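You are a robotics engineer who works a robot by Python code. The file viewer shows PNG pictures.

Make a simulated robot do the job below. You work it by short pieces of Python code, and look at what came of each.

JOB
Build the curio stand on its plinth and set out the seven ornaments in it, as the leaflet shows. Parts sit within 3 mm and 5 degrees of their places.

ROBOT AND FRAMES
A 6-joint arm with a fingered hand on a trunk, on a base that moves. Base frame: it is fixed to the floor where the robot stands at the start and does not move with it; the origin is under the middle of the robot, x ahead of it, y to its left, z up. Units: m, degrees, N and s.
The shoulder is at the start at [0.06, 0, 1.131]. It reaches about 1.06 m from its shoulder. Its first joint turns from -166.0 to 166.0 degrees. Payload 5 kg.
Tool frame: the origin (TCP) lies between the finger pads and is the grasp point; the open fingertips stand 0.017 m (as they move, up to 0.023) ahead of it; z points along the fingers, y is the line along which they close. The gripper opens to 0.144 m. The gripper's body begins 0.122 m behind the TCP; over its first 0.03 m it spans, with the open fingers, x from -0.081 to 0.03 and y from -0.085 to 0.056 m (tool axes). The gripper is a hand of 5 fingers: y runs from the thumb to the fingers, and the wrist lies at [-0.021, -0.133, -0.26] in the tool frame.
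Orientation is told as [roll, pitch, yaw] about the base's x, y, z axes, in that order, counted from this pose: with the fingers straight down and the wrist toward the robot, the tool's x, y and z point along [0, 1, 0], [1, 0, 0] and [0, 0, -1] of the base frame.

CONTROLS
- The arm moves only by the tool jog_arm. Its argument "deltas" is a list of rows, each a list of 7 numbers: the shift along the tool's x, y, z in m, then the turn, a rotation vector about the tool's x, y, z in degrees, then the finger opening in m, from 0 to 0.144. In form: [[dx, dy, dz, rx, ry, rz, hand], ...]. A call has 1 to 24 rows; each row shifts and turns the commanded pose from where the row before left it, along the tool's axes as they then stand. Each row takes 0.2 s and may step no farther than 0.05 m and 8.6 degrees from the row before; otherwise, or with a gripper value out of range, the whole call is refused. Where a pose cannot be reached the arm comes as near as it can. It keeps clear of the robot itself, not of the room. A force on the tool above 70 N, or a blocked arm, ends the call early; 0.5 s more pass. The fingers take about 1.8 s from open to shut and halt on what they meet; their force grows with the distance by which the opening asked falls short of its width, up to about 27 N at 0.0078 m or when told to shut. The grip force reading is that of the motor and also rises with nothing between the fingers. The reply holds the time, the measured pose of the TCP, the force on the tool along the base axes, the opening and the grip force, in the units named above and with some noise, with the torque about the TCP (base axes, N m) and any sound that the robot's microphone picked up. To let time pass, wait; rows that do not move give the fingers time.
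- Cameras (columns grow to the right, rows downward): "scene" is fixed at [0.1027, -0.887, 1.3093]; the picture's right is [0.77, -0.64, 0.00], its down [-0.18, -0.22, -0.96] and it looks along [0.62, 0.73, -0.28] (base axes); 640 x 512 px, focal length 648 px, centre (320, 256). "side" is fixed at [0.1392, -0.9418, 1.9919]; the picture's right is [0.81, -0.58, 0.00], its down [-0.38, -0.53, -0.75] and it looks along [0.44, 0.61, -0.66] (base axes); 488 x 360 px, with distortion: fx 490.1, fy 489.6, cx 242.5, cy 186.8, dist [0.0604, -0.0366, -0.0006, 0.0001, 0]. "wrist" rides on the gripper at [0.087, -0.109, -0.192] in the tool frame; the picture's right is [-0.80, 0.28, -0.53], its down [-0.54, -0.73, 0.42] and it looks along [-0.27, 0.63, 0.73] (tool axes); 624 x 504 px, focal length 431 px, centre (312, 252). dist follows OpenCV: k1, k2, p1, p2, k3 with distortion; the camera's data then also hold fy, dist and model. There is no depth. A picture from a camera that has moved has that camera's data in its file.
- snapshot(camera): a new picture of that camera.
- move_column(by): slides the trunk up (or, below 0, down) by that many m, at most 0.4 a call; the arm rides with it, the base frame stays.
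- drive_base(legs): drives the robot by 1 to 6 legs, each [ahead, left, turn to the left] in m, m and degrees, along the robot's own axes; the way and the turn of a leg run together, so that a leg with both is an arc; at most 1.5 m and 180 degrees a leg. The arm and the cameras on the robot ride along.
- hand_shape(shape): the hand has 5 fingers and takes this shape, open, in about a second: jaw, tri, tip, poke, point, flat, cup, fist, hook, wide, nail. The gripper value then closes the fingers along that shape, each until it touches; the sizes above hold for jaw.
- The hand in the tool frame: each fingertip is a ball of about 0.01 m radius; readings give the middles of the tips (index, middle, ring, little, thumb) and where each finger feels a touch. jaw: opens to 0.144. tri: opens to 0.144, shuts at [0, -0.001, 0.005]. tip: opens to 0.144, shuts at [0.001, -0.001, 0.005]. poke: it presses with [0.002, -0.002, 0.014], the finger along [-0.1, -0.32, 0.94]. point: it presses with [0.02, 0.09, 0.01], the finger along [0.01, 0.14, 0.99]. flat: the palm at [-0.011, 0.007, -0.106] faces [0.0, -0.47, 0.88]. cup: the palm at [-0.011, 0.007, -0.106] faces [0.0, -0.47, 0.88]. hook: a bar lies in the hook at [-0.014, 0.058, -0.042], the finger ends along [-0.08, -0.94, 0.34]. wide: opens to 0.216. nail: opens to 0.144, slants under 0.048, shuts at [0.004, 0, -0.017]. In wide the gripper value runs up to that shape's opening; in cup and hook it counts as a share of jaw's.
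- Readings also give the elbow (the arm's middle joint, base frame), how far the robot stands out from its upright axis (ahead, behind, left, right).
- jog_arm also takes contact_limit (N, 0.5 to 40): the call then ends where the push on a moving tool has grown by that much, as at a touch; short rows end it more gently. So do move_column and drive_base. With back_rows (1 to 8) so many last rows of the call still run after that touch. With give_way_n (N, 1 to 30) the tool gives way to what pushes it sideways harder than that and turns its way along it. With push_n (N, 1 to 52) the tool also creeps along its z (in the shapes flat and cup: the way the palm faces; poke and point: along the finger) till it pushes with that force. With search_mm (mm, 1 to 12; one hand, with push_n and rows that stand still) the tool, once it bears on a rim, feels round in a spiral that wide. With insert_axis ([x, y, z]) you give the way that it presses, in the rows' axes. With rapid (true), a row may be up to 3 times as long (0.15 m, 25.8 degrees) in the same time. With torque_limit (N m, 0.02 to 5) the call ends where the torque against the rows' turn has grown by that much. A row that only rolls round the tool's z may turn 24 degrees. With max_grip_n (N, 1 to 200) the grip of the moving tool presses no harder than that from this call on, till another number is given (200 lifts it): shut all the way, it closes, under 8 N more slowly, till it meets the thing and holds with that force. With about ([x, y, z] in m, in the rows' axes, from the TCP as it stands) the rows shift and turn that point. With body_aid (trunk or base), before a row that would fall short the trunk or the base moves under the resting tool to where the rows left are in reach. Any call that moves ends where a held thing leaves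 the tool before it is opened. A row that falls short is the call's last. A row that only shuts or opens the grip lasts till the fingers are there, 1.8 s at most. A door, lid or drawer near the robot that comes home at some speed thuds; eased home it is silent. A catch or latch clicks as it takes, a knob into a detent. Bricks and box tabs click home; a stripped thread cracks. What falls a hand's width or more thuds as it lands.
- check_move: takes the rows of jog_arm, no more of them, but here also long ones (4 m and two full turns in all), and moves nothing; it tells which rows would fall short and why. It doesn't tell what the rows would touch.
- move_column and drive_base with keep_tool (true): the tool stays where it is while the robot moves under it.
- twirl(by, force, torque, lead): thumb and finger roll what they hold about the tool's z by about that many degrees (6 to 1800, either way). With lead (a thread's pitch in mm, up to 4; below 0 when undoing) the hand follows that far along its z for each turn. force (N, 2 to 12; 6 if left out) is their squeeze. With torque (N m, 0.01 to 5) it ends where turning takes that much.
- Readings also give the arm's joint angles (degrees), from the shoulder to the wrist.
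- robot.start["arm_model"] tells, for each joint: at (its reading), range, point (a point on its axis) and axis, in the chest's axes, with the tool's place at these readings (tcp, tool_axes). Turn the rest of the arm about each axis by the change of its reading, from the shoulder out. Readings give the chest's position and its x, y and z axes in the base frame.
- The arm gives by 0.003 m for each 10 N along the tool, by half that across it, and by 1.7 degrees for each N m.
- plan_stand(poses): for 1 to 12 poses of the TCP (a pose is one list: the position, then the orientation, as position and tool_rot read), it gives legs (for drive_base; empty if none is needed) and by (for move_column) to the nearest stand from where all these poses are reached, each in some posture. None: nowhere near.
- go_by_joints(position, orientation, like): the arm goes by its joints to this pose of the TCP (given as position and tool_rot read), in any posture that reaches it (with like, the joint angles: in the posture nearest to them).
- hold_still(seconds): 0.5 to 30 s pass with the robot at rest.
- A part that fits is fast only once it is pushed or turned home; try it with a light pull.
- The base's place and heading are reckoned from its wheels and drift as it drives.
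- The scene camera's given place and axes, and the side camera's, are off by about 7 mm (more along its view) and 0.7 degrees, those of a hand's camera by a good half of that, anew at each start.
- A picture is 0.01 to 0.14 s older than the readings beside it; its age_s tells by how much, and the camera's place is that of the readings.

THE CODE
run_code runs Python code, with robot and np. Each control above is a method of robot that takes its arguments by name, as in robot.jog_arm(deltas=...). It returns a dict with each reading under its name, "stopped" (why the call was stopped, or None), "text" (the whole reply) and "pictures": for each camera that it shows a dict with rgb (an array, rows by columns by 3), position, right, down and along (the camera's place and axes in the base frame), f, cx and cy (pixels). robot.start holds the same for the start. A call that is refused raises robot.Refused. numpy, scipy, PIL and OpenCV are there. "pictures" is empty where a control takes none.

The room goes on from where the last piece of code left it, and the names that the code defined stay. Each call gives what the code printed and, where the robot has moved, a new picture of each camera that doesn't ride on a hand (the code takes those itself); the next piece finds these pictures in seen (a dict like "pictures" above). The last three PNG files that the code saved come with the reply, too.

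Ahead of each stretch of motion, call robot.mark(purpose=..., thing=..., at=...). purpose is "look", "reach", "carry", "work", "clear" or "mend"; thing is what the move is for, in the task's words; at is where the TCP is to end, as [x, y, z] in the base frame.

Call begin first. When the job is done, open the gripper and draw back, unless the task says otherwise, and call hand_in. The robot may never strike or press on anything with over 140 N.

Request:
begin()

```text
The code runs in /workdir/runs/start0.
clock: 0.0
position: [0.3794, -0.34, 1.1414]
tool_rot: [0.0, -0.1, 0.0]
contact_force: [-1.1, 0.2, 0.1]
torque: [-0.04, 0.0, -0.02]
opening: 0.1437
gripper_force: 0.1
shape: jaw
fingertips: [[0.0093, 0.081, 0.005], [-0.0167, 0.0823, 0.0058], [-0.0395, 0.0829, 0.0002], [-0.0606, 0.0804, -0.0266], [-0.0003, -0.083, 0.0028]]
joint angles: [62.8, -5.9, 0.0, 113.2, 18.7, 70.5, -98.2]
elbow: [0.0604, -0.0015, 1.4831]
trunk travel left (down, up): [-0.54, 0.05]
robot x, y, heading: [0.0018, 0.0001, 0.3]
stands out: [0.487, 0.319, 0.319, 0.429]
chest position: [-0.0012, -0.0006, 1.1304]
chest axes: [[1.0, 0.0, -0.0002], [0.0, 1.0, 0.0004], [0.0002, -0.0004, 1.0]]
at 0 s; pictures: scene, side
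```

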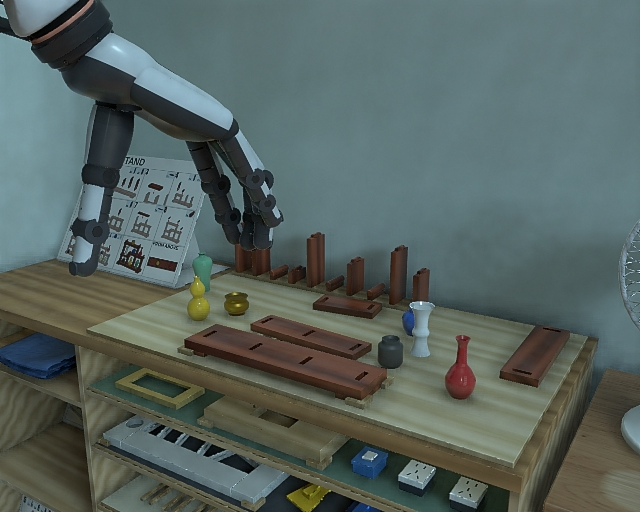

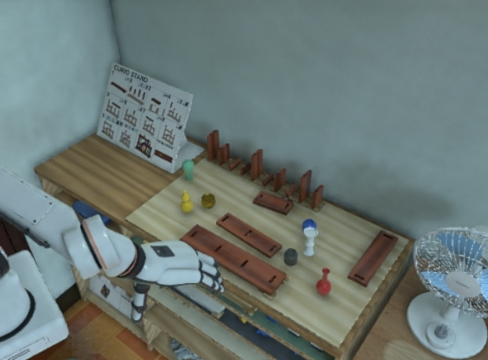

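```python
import numpy as np, cv2, json
from PIL import Image
print(robot.start.keys())
print(robot.start['arm_model'])
print(robot.start['text'])
for c in ['scene','side','wrist']:
    r=robot.snapshot(camera=c)
    p=r['pictures'][c]
    print(c,{k:v for k,v in p.items() if k!='rgb'})
    im=Image.fromarray(p['rgb']); im=im.resize((im.width*2,im.height*2),Image.LANCZOS); im.save(f'{c}0.png')
```

```text
dict_keys(['stopped', 'text', 'clock', 'position', 'tool_rot', 'contact_force', 'torque', 'opening', 'gripper_force', 'shape', 'fingertips', 'joint angles', 'elbow', 'trunk travel left (down, up)', 'robot x, y, heading', 'stands out', 'chest position', 'chest axes', 'pictures', 'arm_model'])
{'at': [62.78, -5.95, 0.0, 113.21, 18.68, 70.55, -98.15], 'range': [[-164.0, 164.0], [-84.0, 118.0], [0.0, 0.0], [2.0, 147.0], [-164.0, 164.0], [-164.0, 164.0], [-172.0, 172.0]], 'point': [[0.0598, 0.0004, -0.1714], [0.0598, 0.0005, 0.0003], [0.0548, 0.0103, 0.1058], [0.0608, -0.0014, 0.3561], [0.1234, -0.1233, 0.3546], [0.2453, -0.3602, 0.2719], [0.2875, -0.3602, 0.216]], 'axis': [[0.0002, -0.0004, -1.0], [0.8893, 0.4574, 0.0], [0.0, 0.0, 0.0], [0.8893, 0.4574, 0.0], [0.4368, -0.8493, -0.2964], [0.9856, -0.1227, 0.1167], [0.602, -0.0003, -0.7985]], 'slides': [False, False, False, False, False, False, False], 'tcp': [0.3787, -0.339, 0.0117], 'tool_axes': [[0.0, 1.0, -0.0004], [1.0, 0.0, 0.0002], [0.0002, -0.0004, -1.0]]}
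clock: 0.0
position: [0.3794, -0.34, 1.1414]
tool_rot: [0.0, -0.1, 0.0]
contact_force: [-1.1, 0.2, 0.1]
torque: [-0.04, 0.0, -0.02]
opening: 0.1437
gripper_force: 0.1
shape: jaw
fingertips: [[0.0093, 0.081, 0.005], [-0.0167, 0.0823, 0.0058], [-0.0395, 0.0829, 0.0002], [-0.0606, 0.0804, -0.0266], [-0.0003, -0.083, 0.0028]]
joint angles: [62.8, -5.9, 0.0, 113.2, 18.7, 70.5, -98.2]
elbow: [0.0604, -0.0015, 1.4831]
trunk travel left (down, up): [-0.54, 0.05]
robot x, y, heading: [0.0018, 0.0001, 0.3]
stands out: [0.487, 0.319, 0.319, 0.429]
chest position: [-0.0012, -0.0006, 1.1304]
chest axes: [[1.0, 0.0, -0.0002], [0.0, 1.0, 0.0004], [0.0002, -0.0004, 1.0]]
scene {'position': array([ 0.1027, -0.887 ,  1.3093]), 'right': array([ 0.7667, -0.6421,  0.    ]), 'down': array([-0.1826, -0.218 , -0.9587]), 'along': array([ 0.6155,  0.735 , -0.2844]), 'f': 647.6, 'cx': 320.0, 'cy': 256.0, 'age_s': 0.021}
side {'position': array([ 0.1392, -0.9418,  1.9919]), 'right': array([ 0.8119, -0.5837,  0.    ]), 'down': array([-0.384 , -0.5341, -0.7532]), 'along': array([ 0.4397,  0.6116, -0.6578]), 'f': 490.1, 'cx': 242.5, 'cy': 186.8, 'fy': 489.6, 'dist': array([ 0.0604, -0.0366, -0.0006,  0.0001,  0.    ]), 'model': 'radial', 'age_s': 0.02}
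wrist {'position': array([ 0.2696, -0.253 ,  1.334 ]), 'right': array([ 0.2837, -0.7966,  0.5337]), 'down': array([-0.7259, -0.5421, -0.4233]), 'along': array([ 0.6266, -0.2673, -0.732 ]), 'f': 431.3, 'cx': 312.0, 'cy': 252.0, 'age_s': 0.04}
at 0 s; pictures: scene0.png, side0.png, wrist0.png
```

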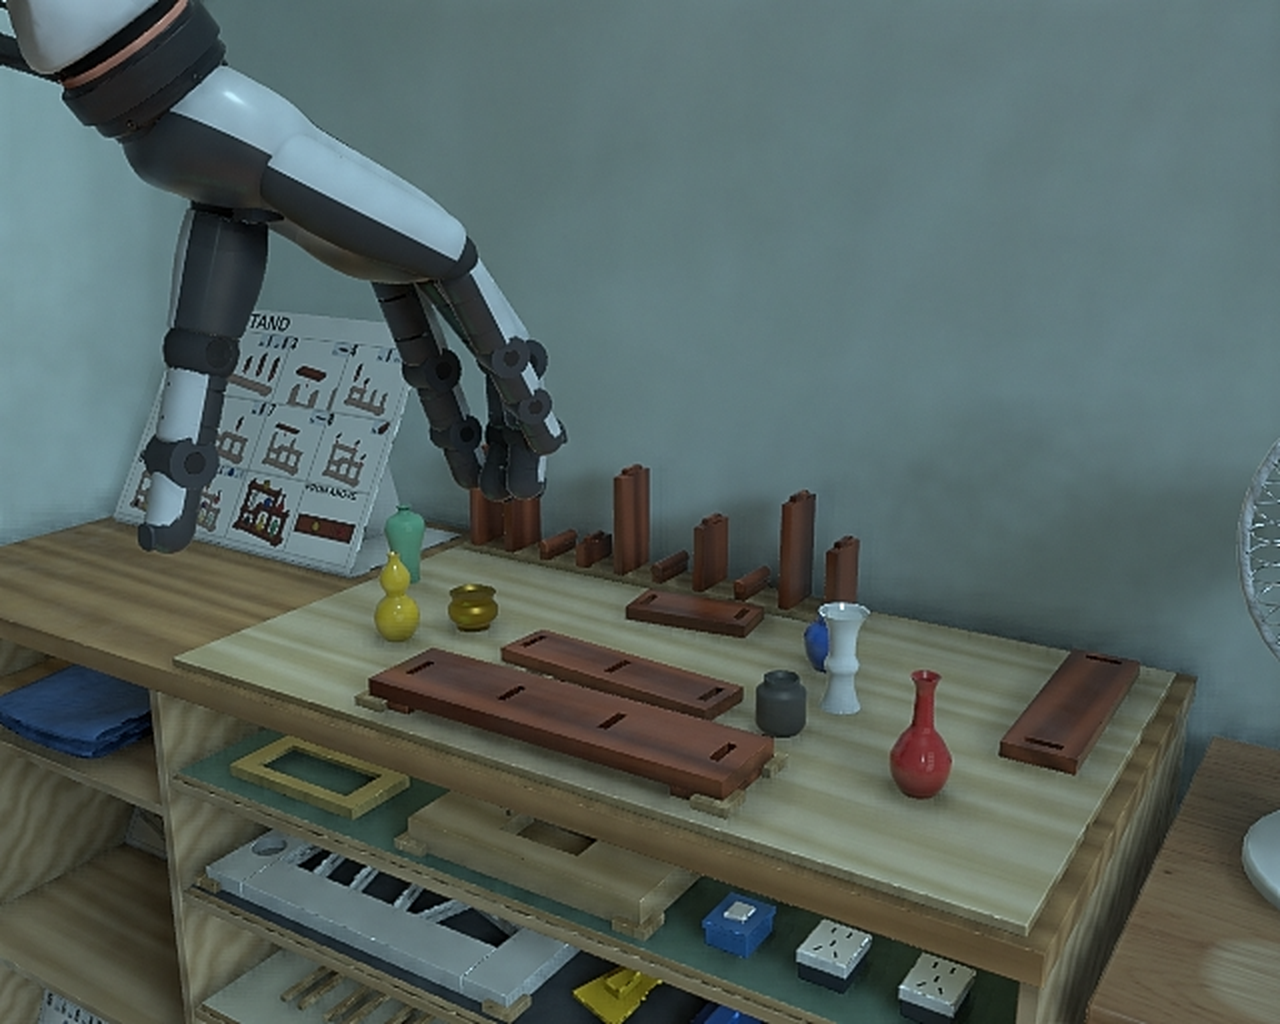

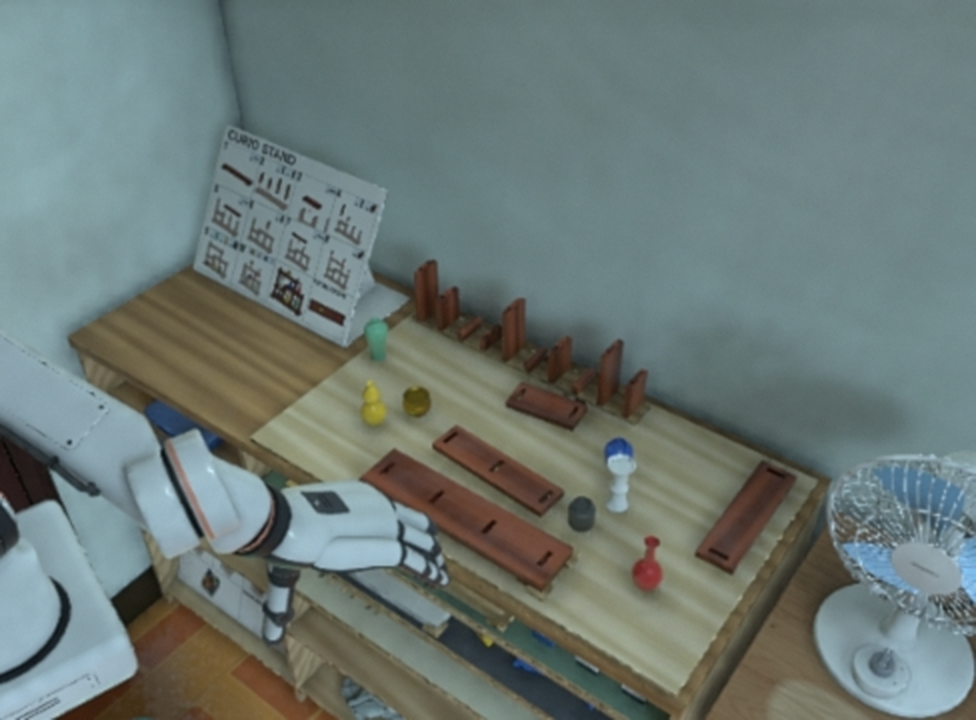

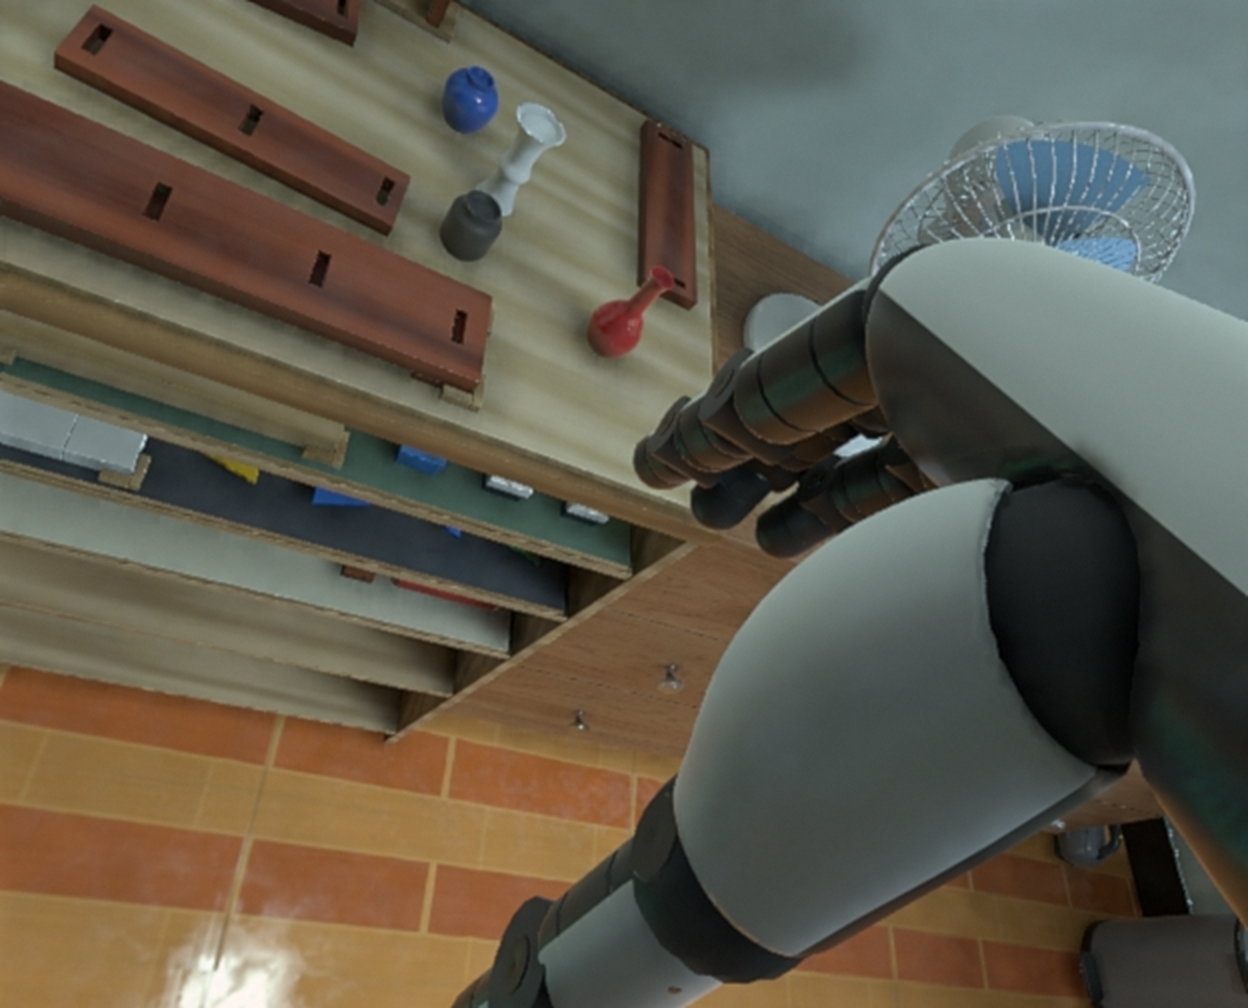

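```python
from scipy.spatial.transform import Rotation as Rot, Slerp
from scipy.optimize import least_squares
from PIL import ImageDraw
import time
def grab(c,n=1):
    acc=None
    for i in range(n):
        r=robot.snapshot(camera=c); p=dict(r['pictures'][c])
        acc=p['rgb'].astype(float) if acc is None else acc+p['rgb']
    p['rgb']=np.clip(acc/n+0.5,0,255).astype(np.uint8); p['img']=acc/n
    p['tcp']=np.array(r['position']) if 'position' in r else None
    p['trot']=r.get('tool_rot')
    return p
def crop(p,box,s,name,grid=10,gamma=1.0,marks=None,lines=None):
    x0,y0,x1,y1=box
    img=p['img'] if 'img' in p else p['rgb'].astype(float)
    img=255*(img/255)**gamma
    M=np.array([[s,0,-x0*s+ (s-1)/2],[0,s,-y0*s+(s-1)/2]],float)
    out=cv2.warpAffine(img.astype(np.float32),M,(int((x1-x0)*s),int((y1-y0)*s)),flags=cv2.INTER_CUBIC)
    im=Image.fromarray(np.clip(out,0,255).astype(np.uint8)); d=ImageDraw.Draw(im)
    T=lambda u,v:((u-x0)*s+(s-1)/2,(v-y0)*s+(s-1)/2)
    if grid:
        for x in range(int(np.ceil(x0/grid))*grid,x1,grid):
            X=T(x,0)[0]; d.line([X,0,X,8],fill=(255,255,0)); d.text((X+2,8),str(x),fill=(255,255,0))
        for y in range(int(np.ceil(y0/grid))*grid,y1,grid):
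            Y=T(0,y)[1]; d.line([0,Y,8,Y],fill=(255,255,0)); d.text((10,Y-5),str(y),fill=(255,255,0))
    for m in (marks if marks is not None else []):
        X,Y=T(m[0],m[1]); d.line([X-4,Y,X+4,Y],fill=(0,255,0)); d.line([X,Y-4,X,Y+4],fill=(0,255,0))
    for l in (lines if lines is not None else []):
        d.line([T(*q) for q in l],fill=(0,255,255))
    im.save(name); return im
S0=grab('scene',8); D0=grab('side',8); W0=grab('wrist',4)
print(robot.snapshot(camera='scene').keys(), robot.snapshot(camera='scene')['text'])
crop(D0,(85,55,215,185),8,'a.png')
crop(S0,(50,145,215,300),7,'b.png')
crop(S0,(170,220,460,420),5,'c.png',grid=20,gamma=0.8)
```

```text
dict_keys(['stopped', 'text', 'taken', 'pictures']) taken
at 0 s; pictures: a.png, b.png, c.png
```

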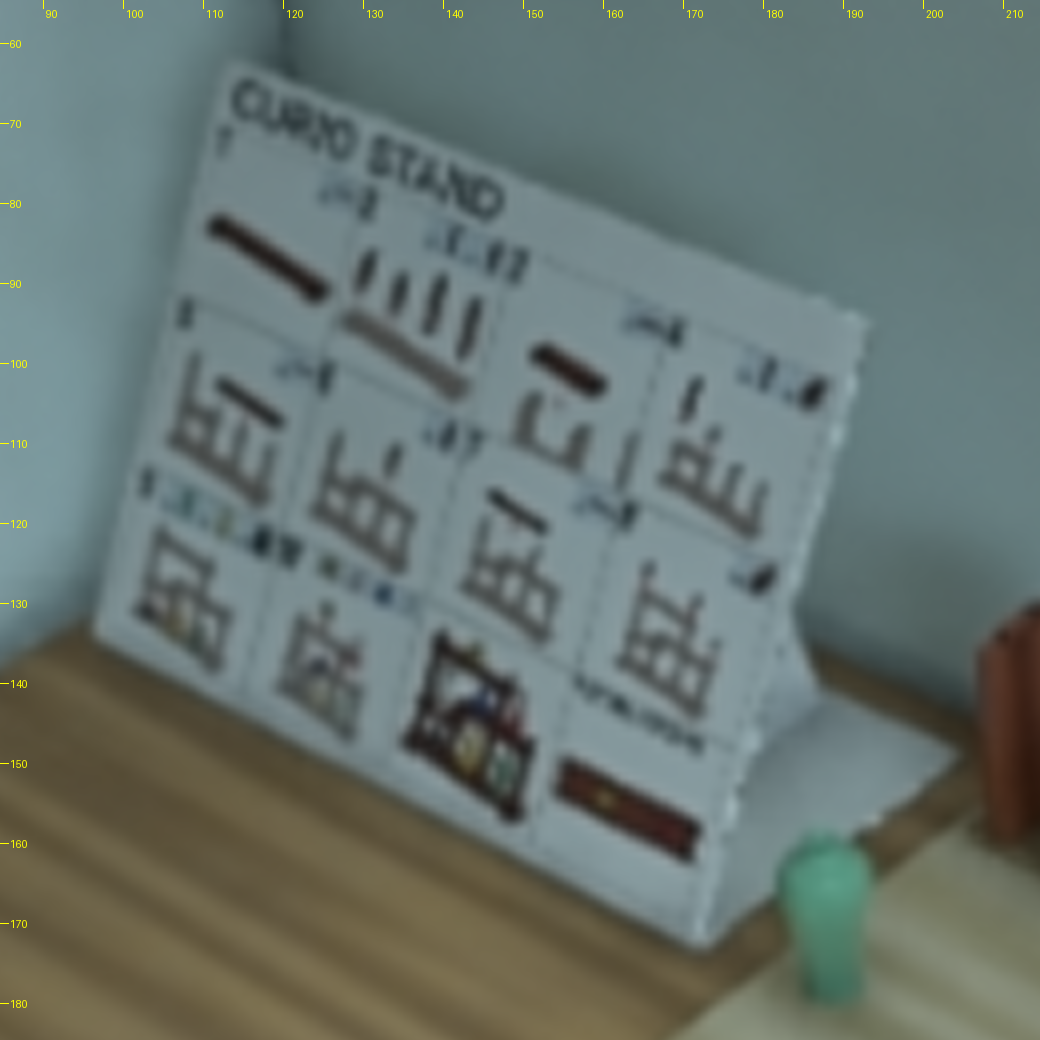

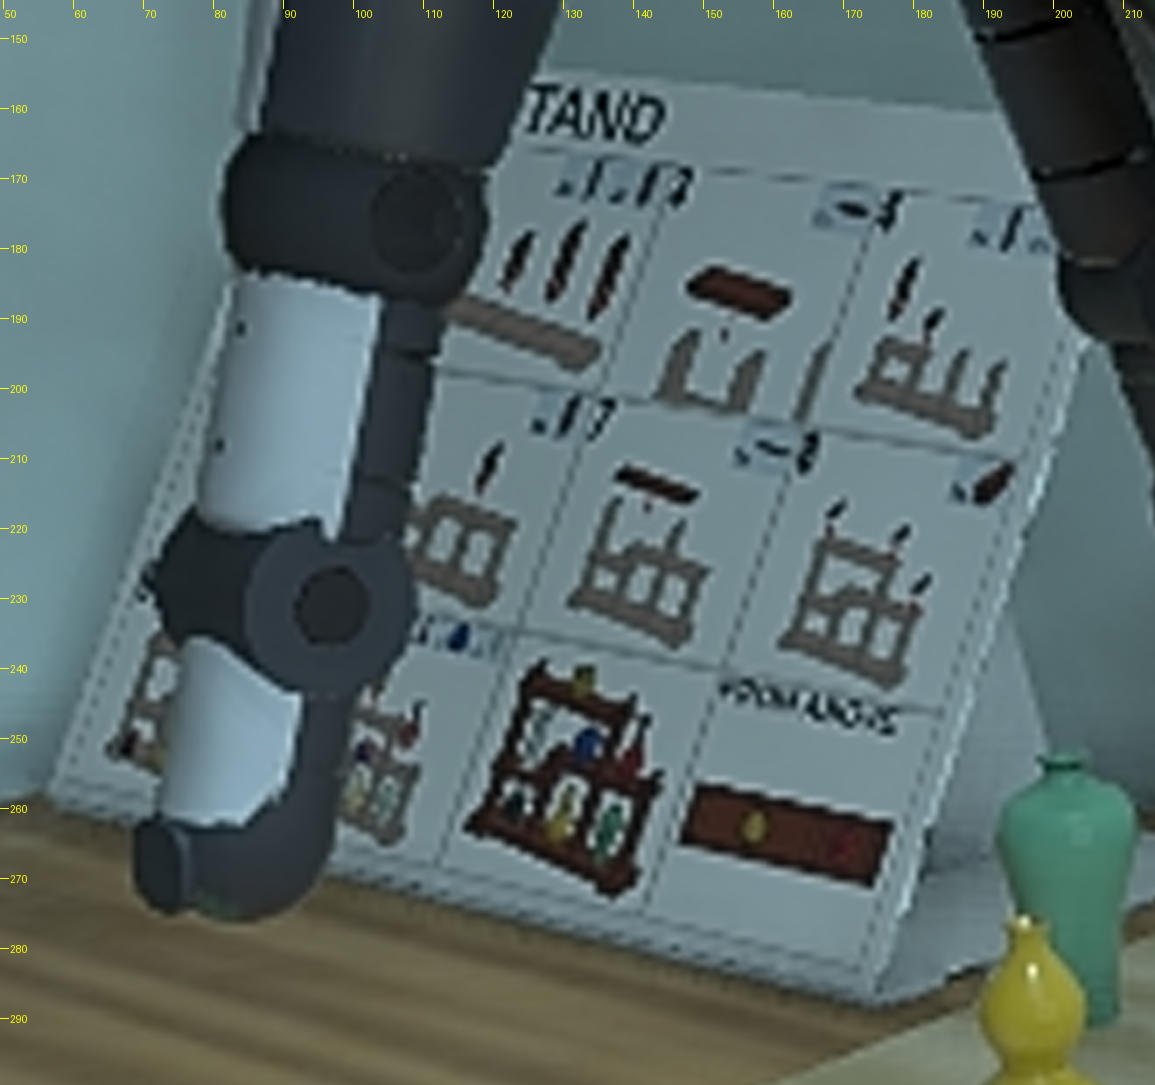

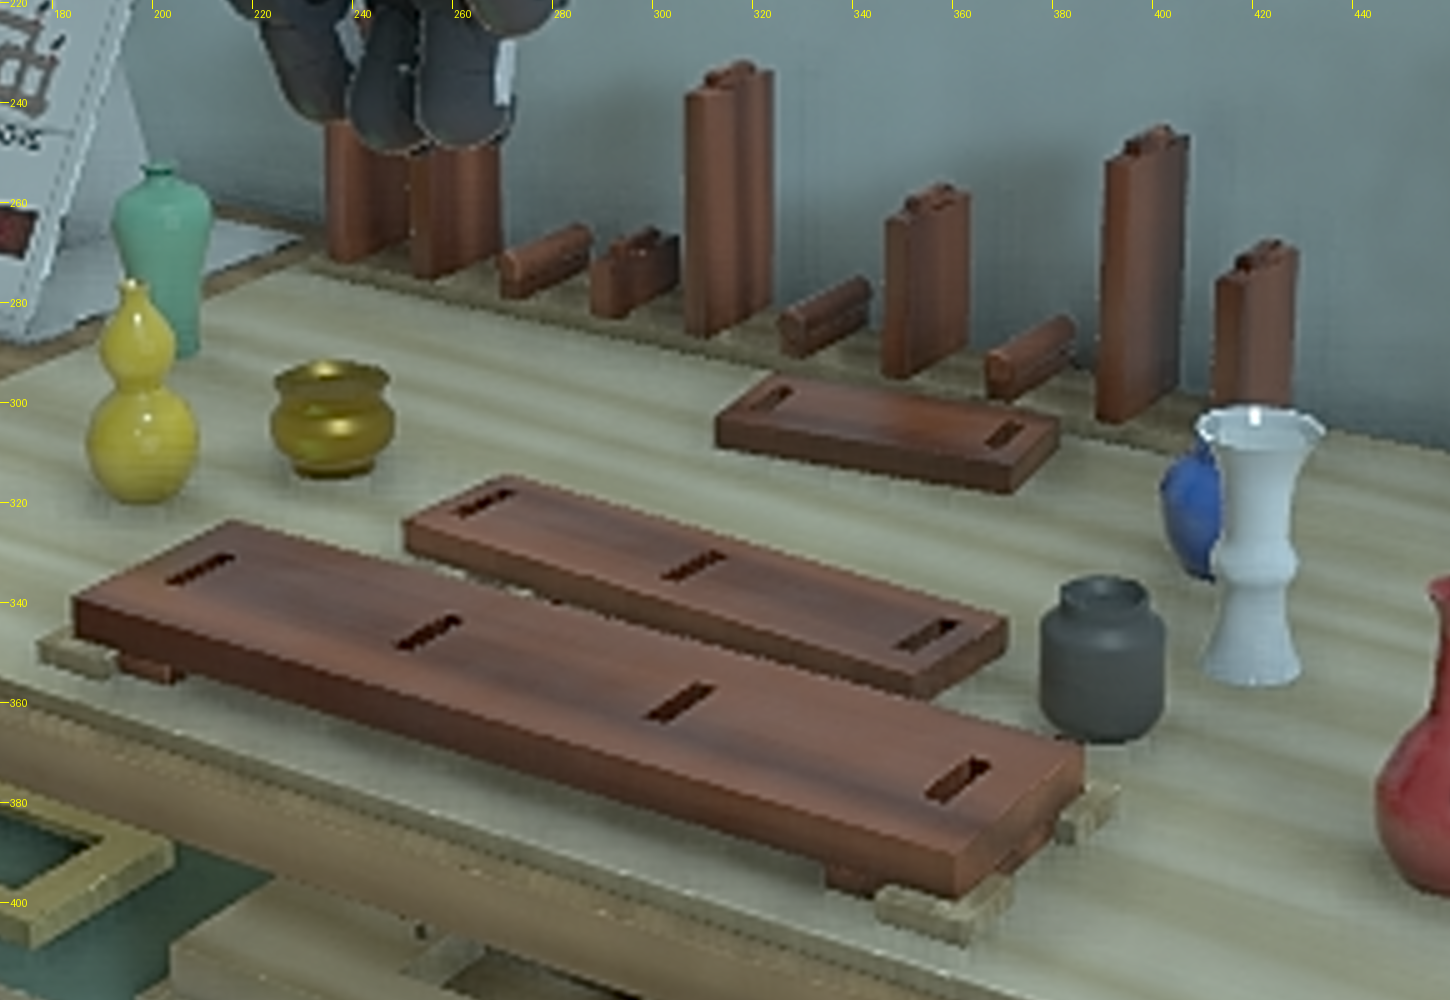

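```python
crop(D0,(170,115,420,305),6,'a.png',gamma=0.8)
crop(W0,(0,0,370,220),4,'b.png',grid=20,gamma=0.8)
crop(S0,(380,280,610,480),6,'c.png',grid=10,gamma=0.8)
```

```text
at 0 s; pictures: a.png, b.png, c.png
```

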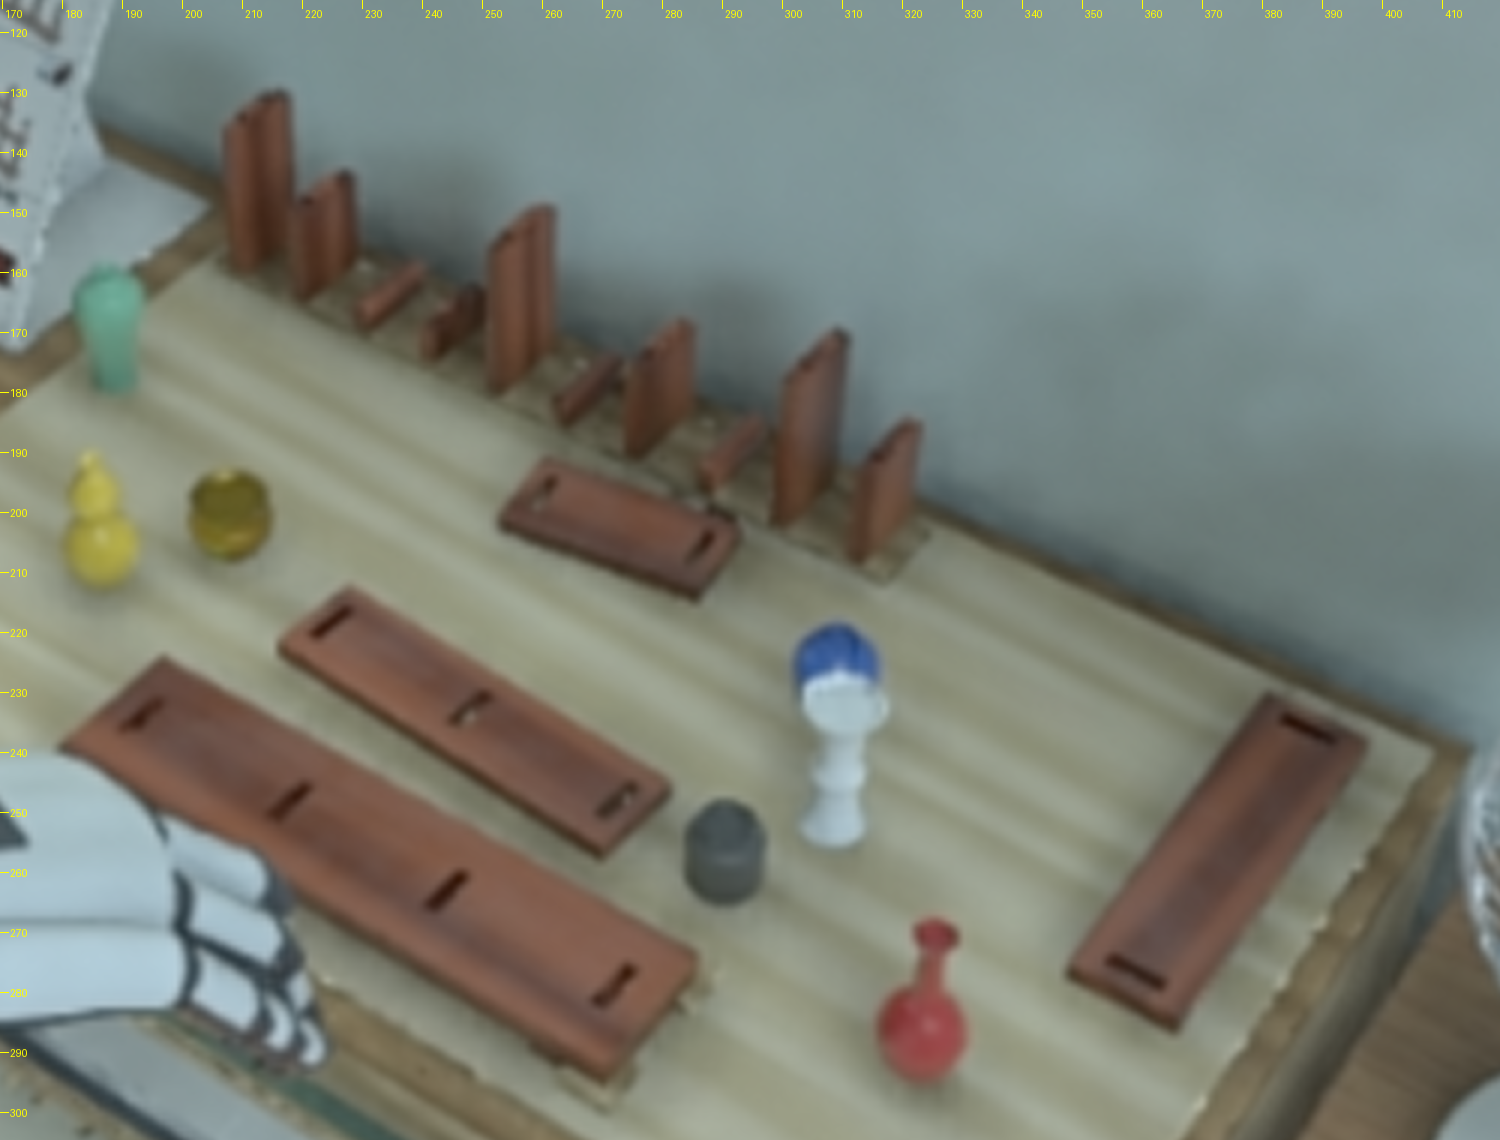

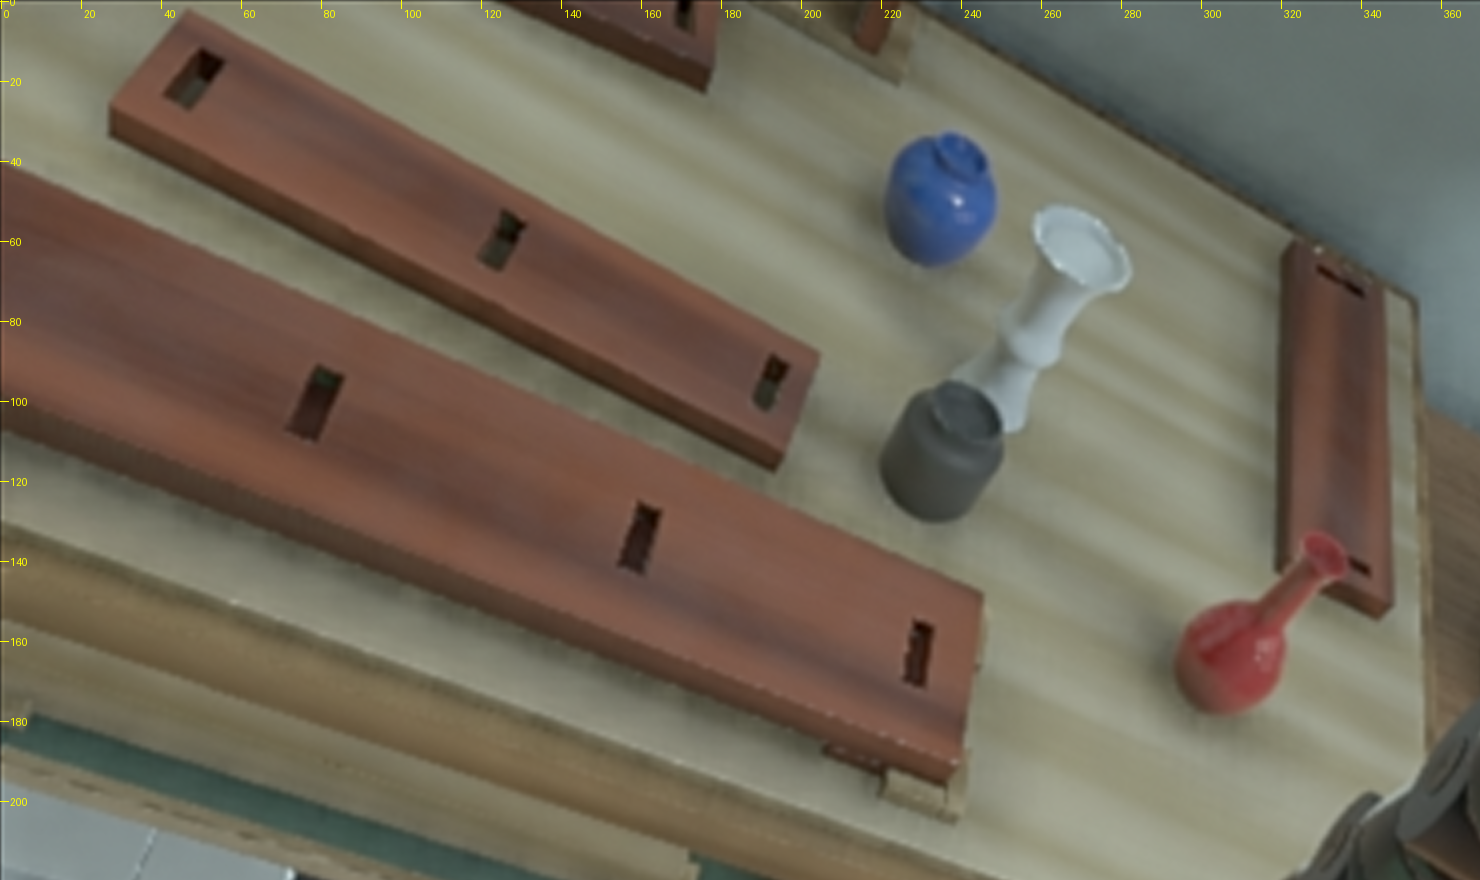

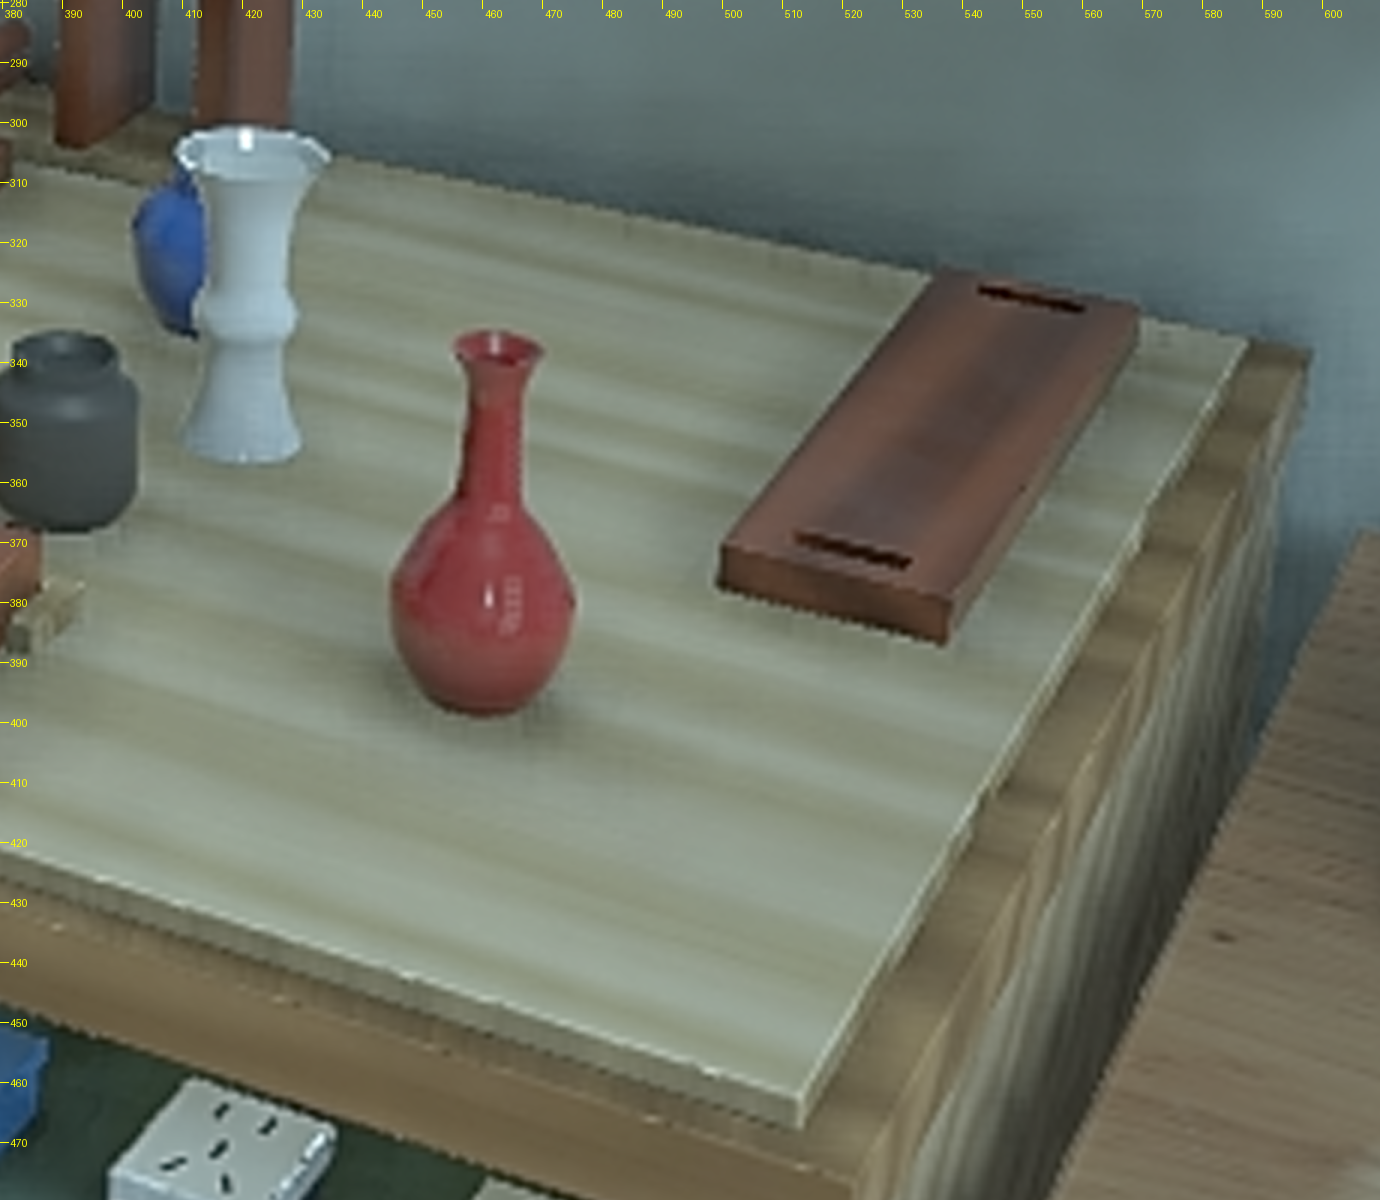

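```python
def C(x0,y0,s): return lambda X,Y:(x0+(X-(s-1)/2)/s, y0+(Y-(s-1)/2)/s)
def camR(p):
    R=np.array([p['right'],p['down'],p['along']],float); U,_,Vt=np.linalg.svd(R); return U@Vt
def proj(p,P):
    P=np.atleast_2d(np.array(P,float)); q=(P-p['position'])@camR(p).T
    x=q[:,0]/q[:,2]; y=q[:,1]/q[:,2]
    if 'dist' in p:
        k1,k2,p1,p2,k3=p['dist']; r2=x*x+y*y; k=1+k1*r2+k2*r2*r2+k3*r2**3
        x,y=x*k+2*p1*x*y+p2*(r2+2*x*x), y*k+p1*(r2+2*y*y)+2*p2*x*y
    return np.stack([p['f']*x+p['cx'],p.get('fy',p['f'])*y+p['cy']],1)
def ray(p,uv):
    x=(uv[0]-p['cx'])/p['f']; y=(uv[1]-p['cy'])/p.get('fy',p['f'])
    if 'dist' in p:
        x,y=cv2.undistortPoints(np.array([[[x,y]]],float),np.eye(3),np.array(p['dist']))[0,0]
    d=camR(p).T@np.array([x,y,1]); return d/np.linalg.norm(d)
def onz(p,uv,z):
    d=ray(p,uv); return p['position']+d*(z-p['position'][2])/d[2]
def tri(obs):
    A=np.zeros((3,3)); b=np.zeros(3)
    for p,uv in obs:
        d=ray(p,uv); M=np.eye(3)-np.outer(d,d); A+=M; b+=M@p['position']
    return np.linalg.solve(A,b)
np.set_printoptions(precision=4,suppress=True,linewidth=160)
cs=C(170,220,5); cs2=C(380,280,6); cd=C(170,115,6); cw=C(0,0,4)
OB={'S':{},'D':{},'W0':{}}
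for k,v in dict(pFL=(73,598),pBL=(232,520),pBR=(1085,745),pFR=(958,853),p1=(201,569),p2=(429,633),p3=(680,702),p4=(958,780),
  mFL=(404,521),mBL=(509,474),mBR=(1007,617),mFR=(921,676),m1=(486,503),m2=(694,566),m3=(927,635),sFL=(715,417),sBL=(775,372),sBR=(1060,417),sFR=(1012,463),s1=(771,398),s2=(1005,435)).items(): OB['S'][k]=cs(*v)
for k,v in dict(tFL=(722,545),tFR=(951,600),tBL=(938,267),tBR=(1139,305),t1=(853,551),t2=(1031,298),matFR=(802,1097),matBR=(1248,341),redtop=(498,347),whitetop=(253,154),greytop=(66,349)).items(): OB['S'][k]=cs2(*v)
for k,v in dict(pFL=(60,742),pBL=(163,657),pBR=(699,955),pFR=(606,1065),p1=(143,715),p2=(290,800),p3=(446,891),p4=(615,986),
  mFL=(277,643),mBL=(350,586),mBR=(673,787),mFR=(603,848),m1=(332,621),m2=(470,708),m3=(617,800),sFL=(499,513),sBL=(546,456),sBR=(742,521),sFR=(697,588),s1=(544,491),s2=(702,545),
  tFL=(1068,965),tBL=(1270,691),tBR=(1368,738),tFR=(1177,1019),t1=(1137,972),t2=(1308,728),matBR=(1437,750),redtop=(936,935),whitetop=(846,706)).items(): OB['D'][k]=cd(*v)
for k,v in dict(pBR=(985,596),pFR=(957,762),p2=(316,403),p3=(639,538),p4=(919,653),mFL=(109,104),mBL=(187,9),mBR=(821,354),mFR=(782,453),m1=(194,79),m2=(502,240),m3=(771,382),
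  t2=(1340,281),tFR=(1393,603),tBL=(1296,240),redtop=(1324,556),whitetop=(1082,250),greytop=(967,411)).items(): OB['W0'][k]=cw(*v)
CAM={'S':S0,'D':D0,'W0':W0}
for k in OB['S']:
    ob=[(CAM[c],OB[c][k]) for c in OB if k in OB[c]]
    if len(ob)>1:
        P=tri(ob); print(k,P,[np.round(proj(p,P)[0]-uv,1).tolist() for p,uv in ob])
```

```text
pFL [0.5833 0.0293 0.8628] [[5.9, -0.2], [-3.2, 0.2]]
pBL [0.6585 0.0501 0.8643] [[5.8, -0.0], [-3.2, 0.0]]
pBR [ 0.7712 -0.2647  0.8583] [[6.8, 0.8], [-3.3, -1.8], [-0.2, 2.1]]
pFR [ 0.6945 -0.2887  0.8569] [[7.1, 1.4], [-3.5, -1.9], [0.2, 1.8]]
p1 [0.6279 0.0201 0.8639] [[5.9, -0.1], [-3.2, 0.1]]
p2 [ 0.665  -0.0629  0.8566] [[5.8, 0.7], [-3.3, -1.7], [1.2, 3.3]]
p3 [ 0.6949 -0.1595  0.8574] [[6.2, 0.9], [-3.2, -1.8], [0.5, 2.7]]
p4 [ 0.7258 -0.2561  0.8582] [[7.0, 0.6], [-3.3, -1.7], [-0.3, 2.1]]
mFL [0.7292 0.0484 0.8448] [[5.0, 0.4], [-3.2, -2.1], [2.3, 5.3]]
mBL [0.7875 0.0625 0.8445] [[4.8, 0.3], [-3.2, -2.1], [2.1, 5.3]]
mBR [ 0.8385 -0.1622  0.8468] [[6.2, 0.6], [-3.3, -2.3], [0.1, 3.7]]
mFR [ 0.7844 -0.1742  0.8444] [[5.3, 1.1], [-2.9, -1.9], [0.5, 2.5]]
m1 [0.7628 0.0434 0.8447] [[4.8, 0.4], [-3.1, -1.7], [1.7, 4.1]]
m2 [ 0.7851 -0.0558  0.846 ] [[5.8, 0.2], [-3.2, -1.8], [0.4, 3.7]]
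m3 [ 0.8079 -0.1545  0.8471] [[6.3, 0.1], [-3.1, -1.8], [-0.3, 3.1]]
sFL [0.8845 0.0529 0.8473] [[5.4, 0.3], [-3.1, -0.3]]
sBL [0.9358 0.0759 0.8482] [[5.2, 0.4], [-3.1, -0.4]]
sBR [ 0.9973 -0.0299  0.8434] [[5.2, 0.5], [-3.1, -0.6]]
sFR [ 0.9381 -0.0616  0.8481] [[5.2, 0.5], [-3.0, -0.5]]
s1 [0.9159 0.0533 0.8477] [[5.9, 0.4], [-3.4, -0.4]]
s2 [ 0.9644 -0.0326  0.8445] [[5.6, 0.5], [-3.3, -0.6]]
tFL [ 0.919  -0.3685  0.8466] [[7.0, 1.4], [-3.5, -1.3]]
tFR [ 0.9404 -0.4223  0.8479] [[7.2, -0.4], [-3.0, -1.9], [-1.4, 2.2]]
tBL [ 1.1401 -0.2961  0.847 ] [[7.7, -0.9], [-3.6, -1.7], [-1.5, 2.4]]
tBR [ 1.1601 -0.349   0.8418] [[6.1, 1.3], [-3.3, -1.3]]
t1 [ 0.945  -0.3904  0.8448] [[6.7, 1.4], [-3.4, -1.3]]
t2 [ 1.1374 -0.3273  0.8471] [[6.7, -0.7], [-3.1, -1.8], [-1.3, 2.4]]
matBR [ 1.1981 -0.3665  0.8249] [[6.5, 1.4], [-3.5, -1.4]]
redtop [ 0.8278 -0.361   0.928 ] [[7.5, 0.1], [-3.4, -1.6], [-0.9, 1.8]]
whitetop [ 0.8975 -0.2214  0.9203] [[6.5, -0.1], [-3.3, -1.9], [-0.7, 3.2]]
greytop [ 0.8154 -0.2184  0.887 ] [[1.6, -2.3], [-2.1, 2.1]]
at 0 s; pictures: none, as the robot has not moved
```

```python
cb=C(50,145,7); ca=C(85,55,8)
OB['S'].update(lBL=cb(45,803),lBR=cb(878,1005),greentop=cs(160,168),yeltop=cs(133,283),goldtop=cs(332,378),
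   T2top=cs(731,70),M2top=cs(930,192),T3top=cs(1151,135),M3top=cs(1260,248),Stop=cs(635,236),matFL=(87.5,329.5))
OB['D'].update(lBL=ca(90,635),lBR=ca(702,950),lTR=ca(868,318),lTL=ca(228,60),greentop=cd(108,273),yeltop=cd(91,458),goldtop=cd(230,492),
   T2top=cd(522,218),M2top=cd(662,334),T3top=cd(818,345),M3top=cd(889,436),matFL=(125.5,219.5))
def adj(p,d):
    q=dict(p); R=Rot.from_rotvec(d[3:]).as_matrix()
    q['position']=p['position']+d[:3]
    for k in ['right','down','along']: q[k]=R@p[k]
    return q
keys=[k for k in OB['S'] if sum(k in OB[c] for c in OB)>1]
P0=np.array([tri([(CAM[c],OB[c][k]) for c in OB if k in OB[c]]) for k in keys])
def res(x):
    r=[]; P=x[18:].reshape(-1,3)
    for i,c in enumerate(['S','D','W0']):
        d=x[6*i:6*i+6]; p=adj(CAM[c],d); sc=0.55 if c=='W0' else 1
        r+=list(d[:3]/(0.005*sc))+list(d[3:]/np.radians(0.45*sc))
        idx=[j for j,k in enumerate(keys) if k in OB[c]]
        r+=list(((proj(p,P[idx])-np.array([OB[c][keys[j]] for j in idx]))/0.5).ravel())
    for grp in (['pFL','pBL','pBR','pFR','p1','p2','p3','p4'],['mFL','mBL','mBR','mFR','m1','m2','m3','sFL','sBL','sBR','sFR','s1','s2','tFL','tFR','tBL','tBR','t1','t2'],['matFL','matBR']):
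        z=P[[keys.index(k) for k in grp],2]; r+=list((z-z.mean())/0.0003)
    return np.array(r)
sol=least_squares(res,np.r_[np.zeros(18),P0.ravel()],loss='soft_l1')
print(sol.cost, sol.x[:18].reshape(3,6)*[1000,1000,1000,57.3,57.3,57.3])
PT={k:v for k,v in zip(keys,sol.x[18:].reshape(-1,3))}
for k,v in PT.items(): print(k,v)
S1=adj(S0,sol.x[:6]); D1=adj(D0,sol.x[6:12])
```

```text
19.724754583283772 [[-0.4081 -3.1957 -0.0788  0.2934 -0.3469  0.0005]
 [-1.5266  3.8806  0.1684  0.5207  0.2669  0.2329]
 [ 0.577  -0.1129 -0.0271 -0.0026  0.1992 -0.0109]]
pFL [0.58   0.0388 0.869 ]
pBL [0.657  0.0627 0.8691]
pBR [ 0.7611 -0.263   0.8691]
pFR [ 0.6846 -0.2871  0.869 ]
p1 [0.6256 0.0315 0.869 ]
p2 [ 0.6555 -0.0647  0.8691]
p3 [ 0.6856 -0.1594  0.8691]
p4 [ 0.7163 -0.2546  0.8691]
mFL [0.7188 0.0453 0.8586]
mBL [0.7758 0.059  0.8586]
mBR [ 0.8277 -0.1614  0.8587]
mFR [ 0.7716 -0.1752  0.8585]
m1 [0.751  0.0393 0.8586]
m2 [ 0.7741 -0.0576  0.8587]
m3 [ 0.7971 -0.1545  0.8587]
sFL [0.8772 0.0572 0.8586]
sBL [0.9296 0.0817 0.8586]
sBR [ 0.9846 -0.0304  0.8586]
sFR [ 0.9313 -0.057   0.8586]
s1 [0.9086 0.0588 0.8586]
s2 [ 0.9531 -0.0316  0.8586]
tFL [ 0.9084 -0.3652  0.8586]
tFR [ 0.9281 -0.4193  0.8586]
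tBL [ 1.1232 -0.2945  0.8587]
tBR [ 1.1412 -0.3489  0.8586]
t1 [ 0.932  -0.3885  0.8586]
t2 [ 1.1212 -0.3254  0.8586]
matBR [ 1.1746 -0.3676  0.8444]
redtop [ 0.8172 -0.3584  0.9372]
whitetop [ 0.8854 -0.2207  0.9309]
greytop [ 0.8134 -0.2198  0.8919]
lBL [0.6114 0.7823 0.8358]
lBR [0.7363 0.3715 0.8378]
greentop [0.7693 0.3023 0.9283]
yeltop [0.6768 0.1626 0.9299]
goldtop [0.7512 0.1423 0.8802]
T2top [0.9686 0.1581 0.9678]
M2top [0.9988 0.0634 0.9284]
T3top [ 1.0301 -0.0319  0.9678]
M3top [ 1.0424 -0.081   0.9297]
matFL [0.489  0.2427 0.8445]
at 0 s; pictures: none, as the robot has not moved
```

```python
AM=robot.start['arm_model']
JI=[0,1,3,4,5,6]
q0=np.array(AM['at'])[JI]; JP=np.array(AM['point'])[JI]; JA=np.array(AM['axis'])[JI]; JA/=np.linalg.norm(JA,axis=1)[:,None]; JR=np.array(AM['range'])[JI]
R00=np.array([[0,1,0],[1,0,0],[0,0,-1.]]).T
Rt0=np.array(AM['tool_axes']).T; U,_,Vt=np.linalg.svd(Rt0); Rt0=U@Vt
CH=np.array([0,0,1.1304])
def rv(v): return cv2.Rodrigues(np.array(v,float))[0]
def fk(q,full=False):
    R=np.eye(3); t=np.zeros(3); pts=[]; axs=[]
    for i in range(6):
        pts.append(R@JP[i]+t+CH); axs.append(R@JA[i])
        Ri=rv(JA[i]*np.radians(q[i]-q0[i])); t=R@(JP[i]-Ri@JP[i])+t; R=R@Ri
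    p=R@np.array(AM['tcp'])+t+CH
    return (p,R@Rt0,np.array(pts),np.array(axs)) if full else (p,R@Rt0)
def jac(q):
    p,R,pts,axs=fk(q,True); return np.vstack([np.cross(axs,p-pts).T,axs.T*0.3]),p,R
def ik(p,R,q,it=60):
    q=np.array(q,float)
    for _ in range(it):
        J,pp,RR=jac(q); e=np.r_[p-pp,0.3*Rot.from_matrix(R@RR.T).as_rotvec()]
        if np.linalg.norm(e)<1e-5: break
        dq=J.T@np.linalg.solve(J@J.T+1e-5*np.eye(6),e); m=np.abs(dq).max()
        q+=np.degrees(dq*(min(1,0.35/m)))
    return q,np.linalg.norm(e)
def allik(p,R,n=60):
    out=[]; rng=np.random.default_rng(0)
    for _ in range(n):
        q,e=ik(p,R,rng.uniform(JR[:,0],JR[:,1])); q=(q+180)%360-180
        if e<1e-4 and np.all(q>JR[:,0]) and np.all(q<JR[:,1]) and not any(np.abs(q-o).max()<1 for o in out): out.append(q)
    return out
def rpy2R(r): return Rot.from_euler('xyz',r,degrees=True).as_matrix()@R00
def R2rpy(R): return Rot.from_matrix(R@R00.T).as_euler('xyz',degrees=True)
TH=17.6; RT=Rot.from_euler('z',TH,degrees=True).as_matrix(); OT=np.array([0.671,-0.1118,0])
def T2B(v): return RT@np.array(v,float)+OT
def B2T(v): return (np.array(v,float)-OT)@RT
def TR(roll=0,pitch=0,yaw=0): return RT@rpy2R([roll,pitch,yaw])
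for k,v in PT.items(): print(k,B2T(v))
print('lTR',B2T(tri([(D1,OB['D']['lTR']),(S1,(209,163))])))
for name,pos in dict(rackL=(0.365,0.367,0.96),rackR=(0.365,-0.083,0.92),plL=(0,0.15,0.96),plR=(0,-0.15,0.96),top=(0,0.05,1.1)).items():
    for ori in [(0,0,0),(0,0,90),(0,0,-90),(0,-60,0)]:
        print(name,ori,[np.round(q).astype(int).tolist() for q in allik(T2B(pos),TR(*ori),25)])
```

```text
pFL [-0.0412  0.1711  0.869 ]
pBL [0.0394 0.1706 0.8691]
pBR [ 0.0401 -0.1714  0.8691]
pFR [-0.0401 -0.1712  0.869 ]
p1 [0.0001 0.1503 0.869 ]
p2 [-0.0005  0.0495  0.8691]
p3 [-0.0005 -0.0498  0.8691]
p4 [-0.     -0.1498  0.8691]
mFL [0.0931 0.1353 0.8586]
mBL [0.1516 0.1311 0.8586]
mBR [ 0.1343 -0.0947  0.8587]
mFR [ 0.0768 -0.0908  0.8585]
m1 [0.1219 0.1198 0.8586]
m2 [0.1146 0.0205 0.8587]
m3 [ 0.1073 -0.0789  0.8587]
sFL [0.2477 0.0988 0.8586]
sBL [0.305  0.1063 0.8586]
sBR [ 0.3235 -0.0172  0.8586]
sFR [ 0.2647 -0.0264  0.8586]
s1 [0.278  0.0908 0.8586]
s2 [ 0.2932 -0.0088  0.8586]
tFL [ 0.1497 -0.3133  0.8586]
tFR [ 0.1521 -0.3708  0.8586]
tBL [ 0.3758 -0.3109  0.8587]
tBR [ 0.3765 -0.3682  0.8586]
t1 [ 0.1651 -0.3426  0.8586]
t2 [ 0.3645 -0.3397  0.8586]
matBR [ 0.4027 -0.3961  0.8444]
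redtop [ 0.0648 -0.2792  0.9372]
whitetop [ 0.1714 -0.1686  0.9309]
greytop [ 0.1031 -0.146   0.8919]
lBL [0.2136 0.8702 0.8358]
lBR [0.2084 0.441  0.8378]
greentop [0.219  0.365  0.9283]
yeltop [0.0885 0.2598 0.9299]
goldtop [0.1532 0.2179 0.8802]
T2top [0.3653 0.1673 0.9678]
M2top [0.3655 0.0679 0.9284]
T3top [ 0.3665 -0.0324  0.9678]
M3top [ 0.3633 -0.083   0.9297]
matFL [-0.0663  0.3929  0.8445]
lTR [0.3556 0.448  1.1001]
rackL (0, 0, 0) []
rackL (0, 0, 90) []
rackL (0, 0, -90) []
rackL (0, -60, 0) [[-23, 62, 78, 24, -67, 15]]
rackR (0, 0, 0) []
rackR (0, 0, 90) []
rackR (0, 0, -90) []
rackR (0, -60, 0) [[15, 91, 25, 118, 54, -152], [15, 91, 25, -34, -54, 56]]
plL (0, 0, 0) [[4, 13, 119, 41, 21, -67], [4, 13, 119, -129, -21, 124]]
plL (0, 0, 90) [[8, 39, 79, 3, 98, -157], [8, 39, 79, -117, -98, 83]]
plL (0, 0, -90) [[-17, 24, 104, -63, 71, 94], [-17, 24, 104, 156, -71, -46]]
plL (0, -60, 0) [[15, 38, 140, 108, 117, 142], [15, 38, 140, 7, -117, 40]]
plR (0, 0, 0) [[31, 37, 82, 29, 49, -88], [31, 37, 82, -125, -49, 117]]
plR (0, 0, 90) []
plR (0, 0, -90) [[13, 36, 85, -59, 56, 72], [13, 36, 85, 151, -56, -78]]
plR (0, -60, 0) [[43, 52, 100, -30, -100, 55]]
top (0, 0, 0) [[15, 9, 102, 18, 47, -63], [15, 9, 102, -138, -47, 142]]
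top (0, 0, 90) [[16, 43, 53, -17, 132, -169], [16, 43, 53, -101, -132, 107]]
top (0, 0, -90) [[-6, 17, 93, -62, 80, 70], [-6, 17, 93, 163, -80, -64]]
top (0, -60, 0) [[28, 17, 135, -19, -92, 48]]
at 0 s; pictures: none, as the robot has not moved
```

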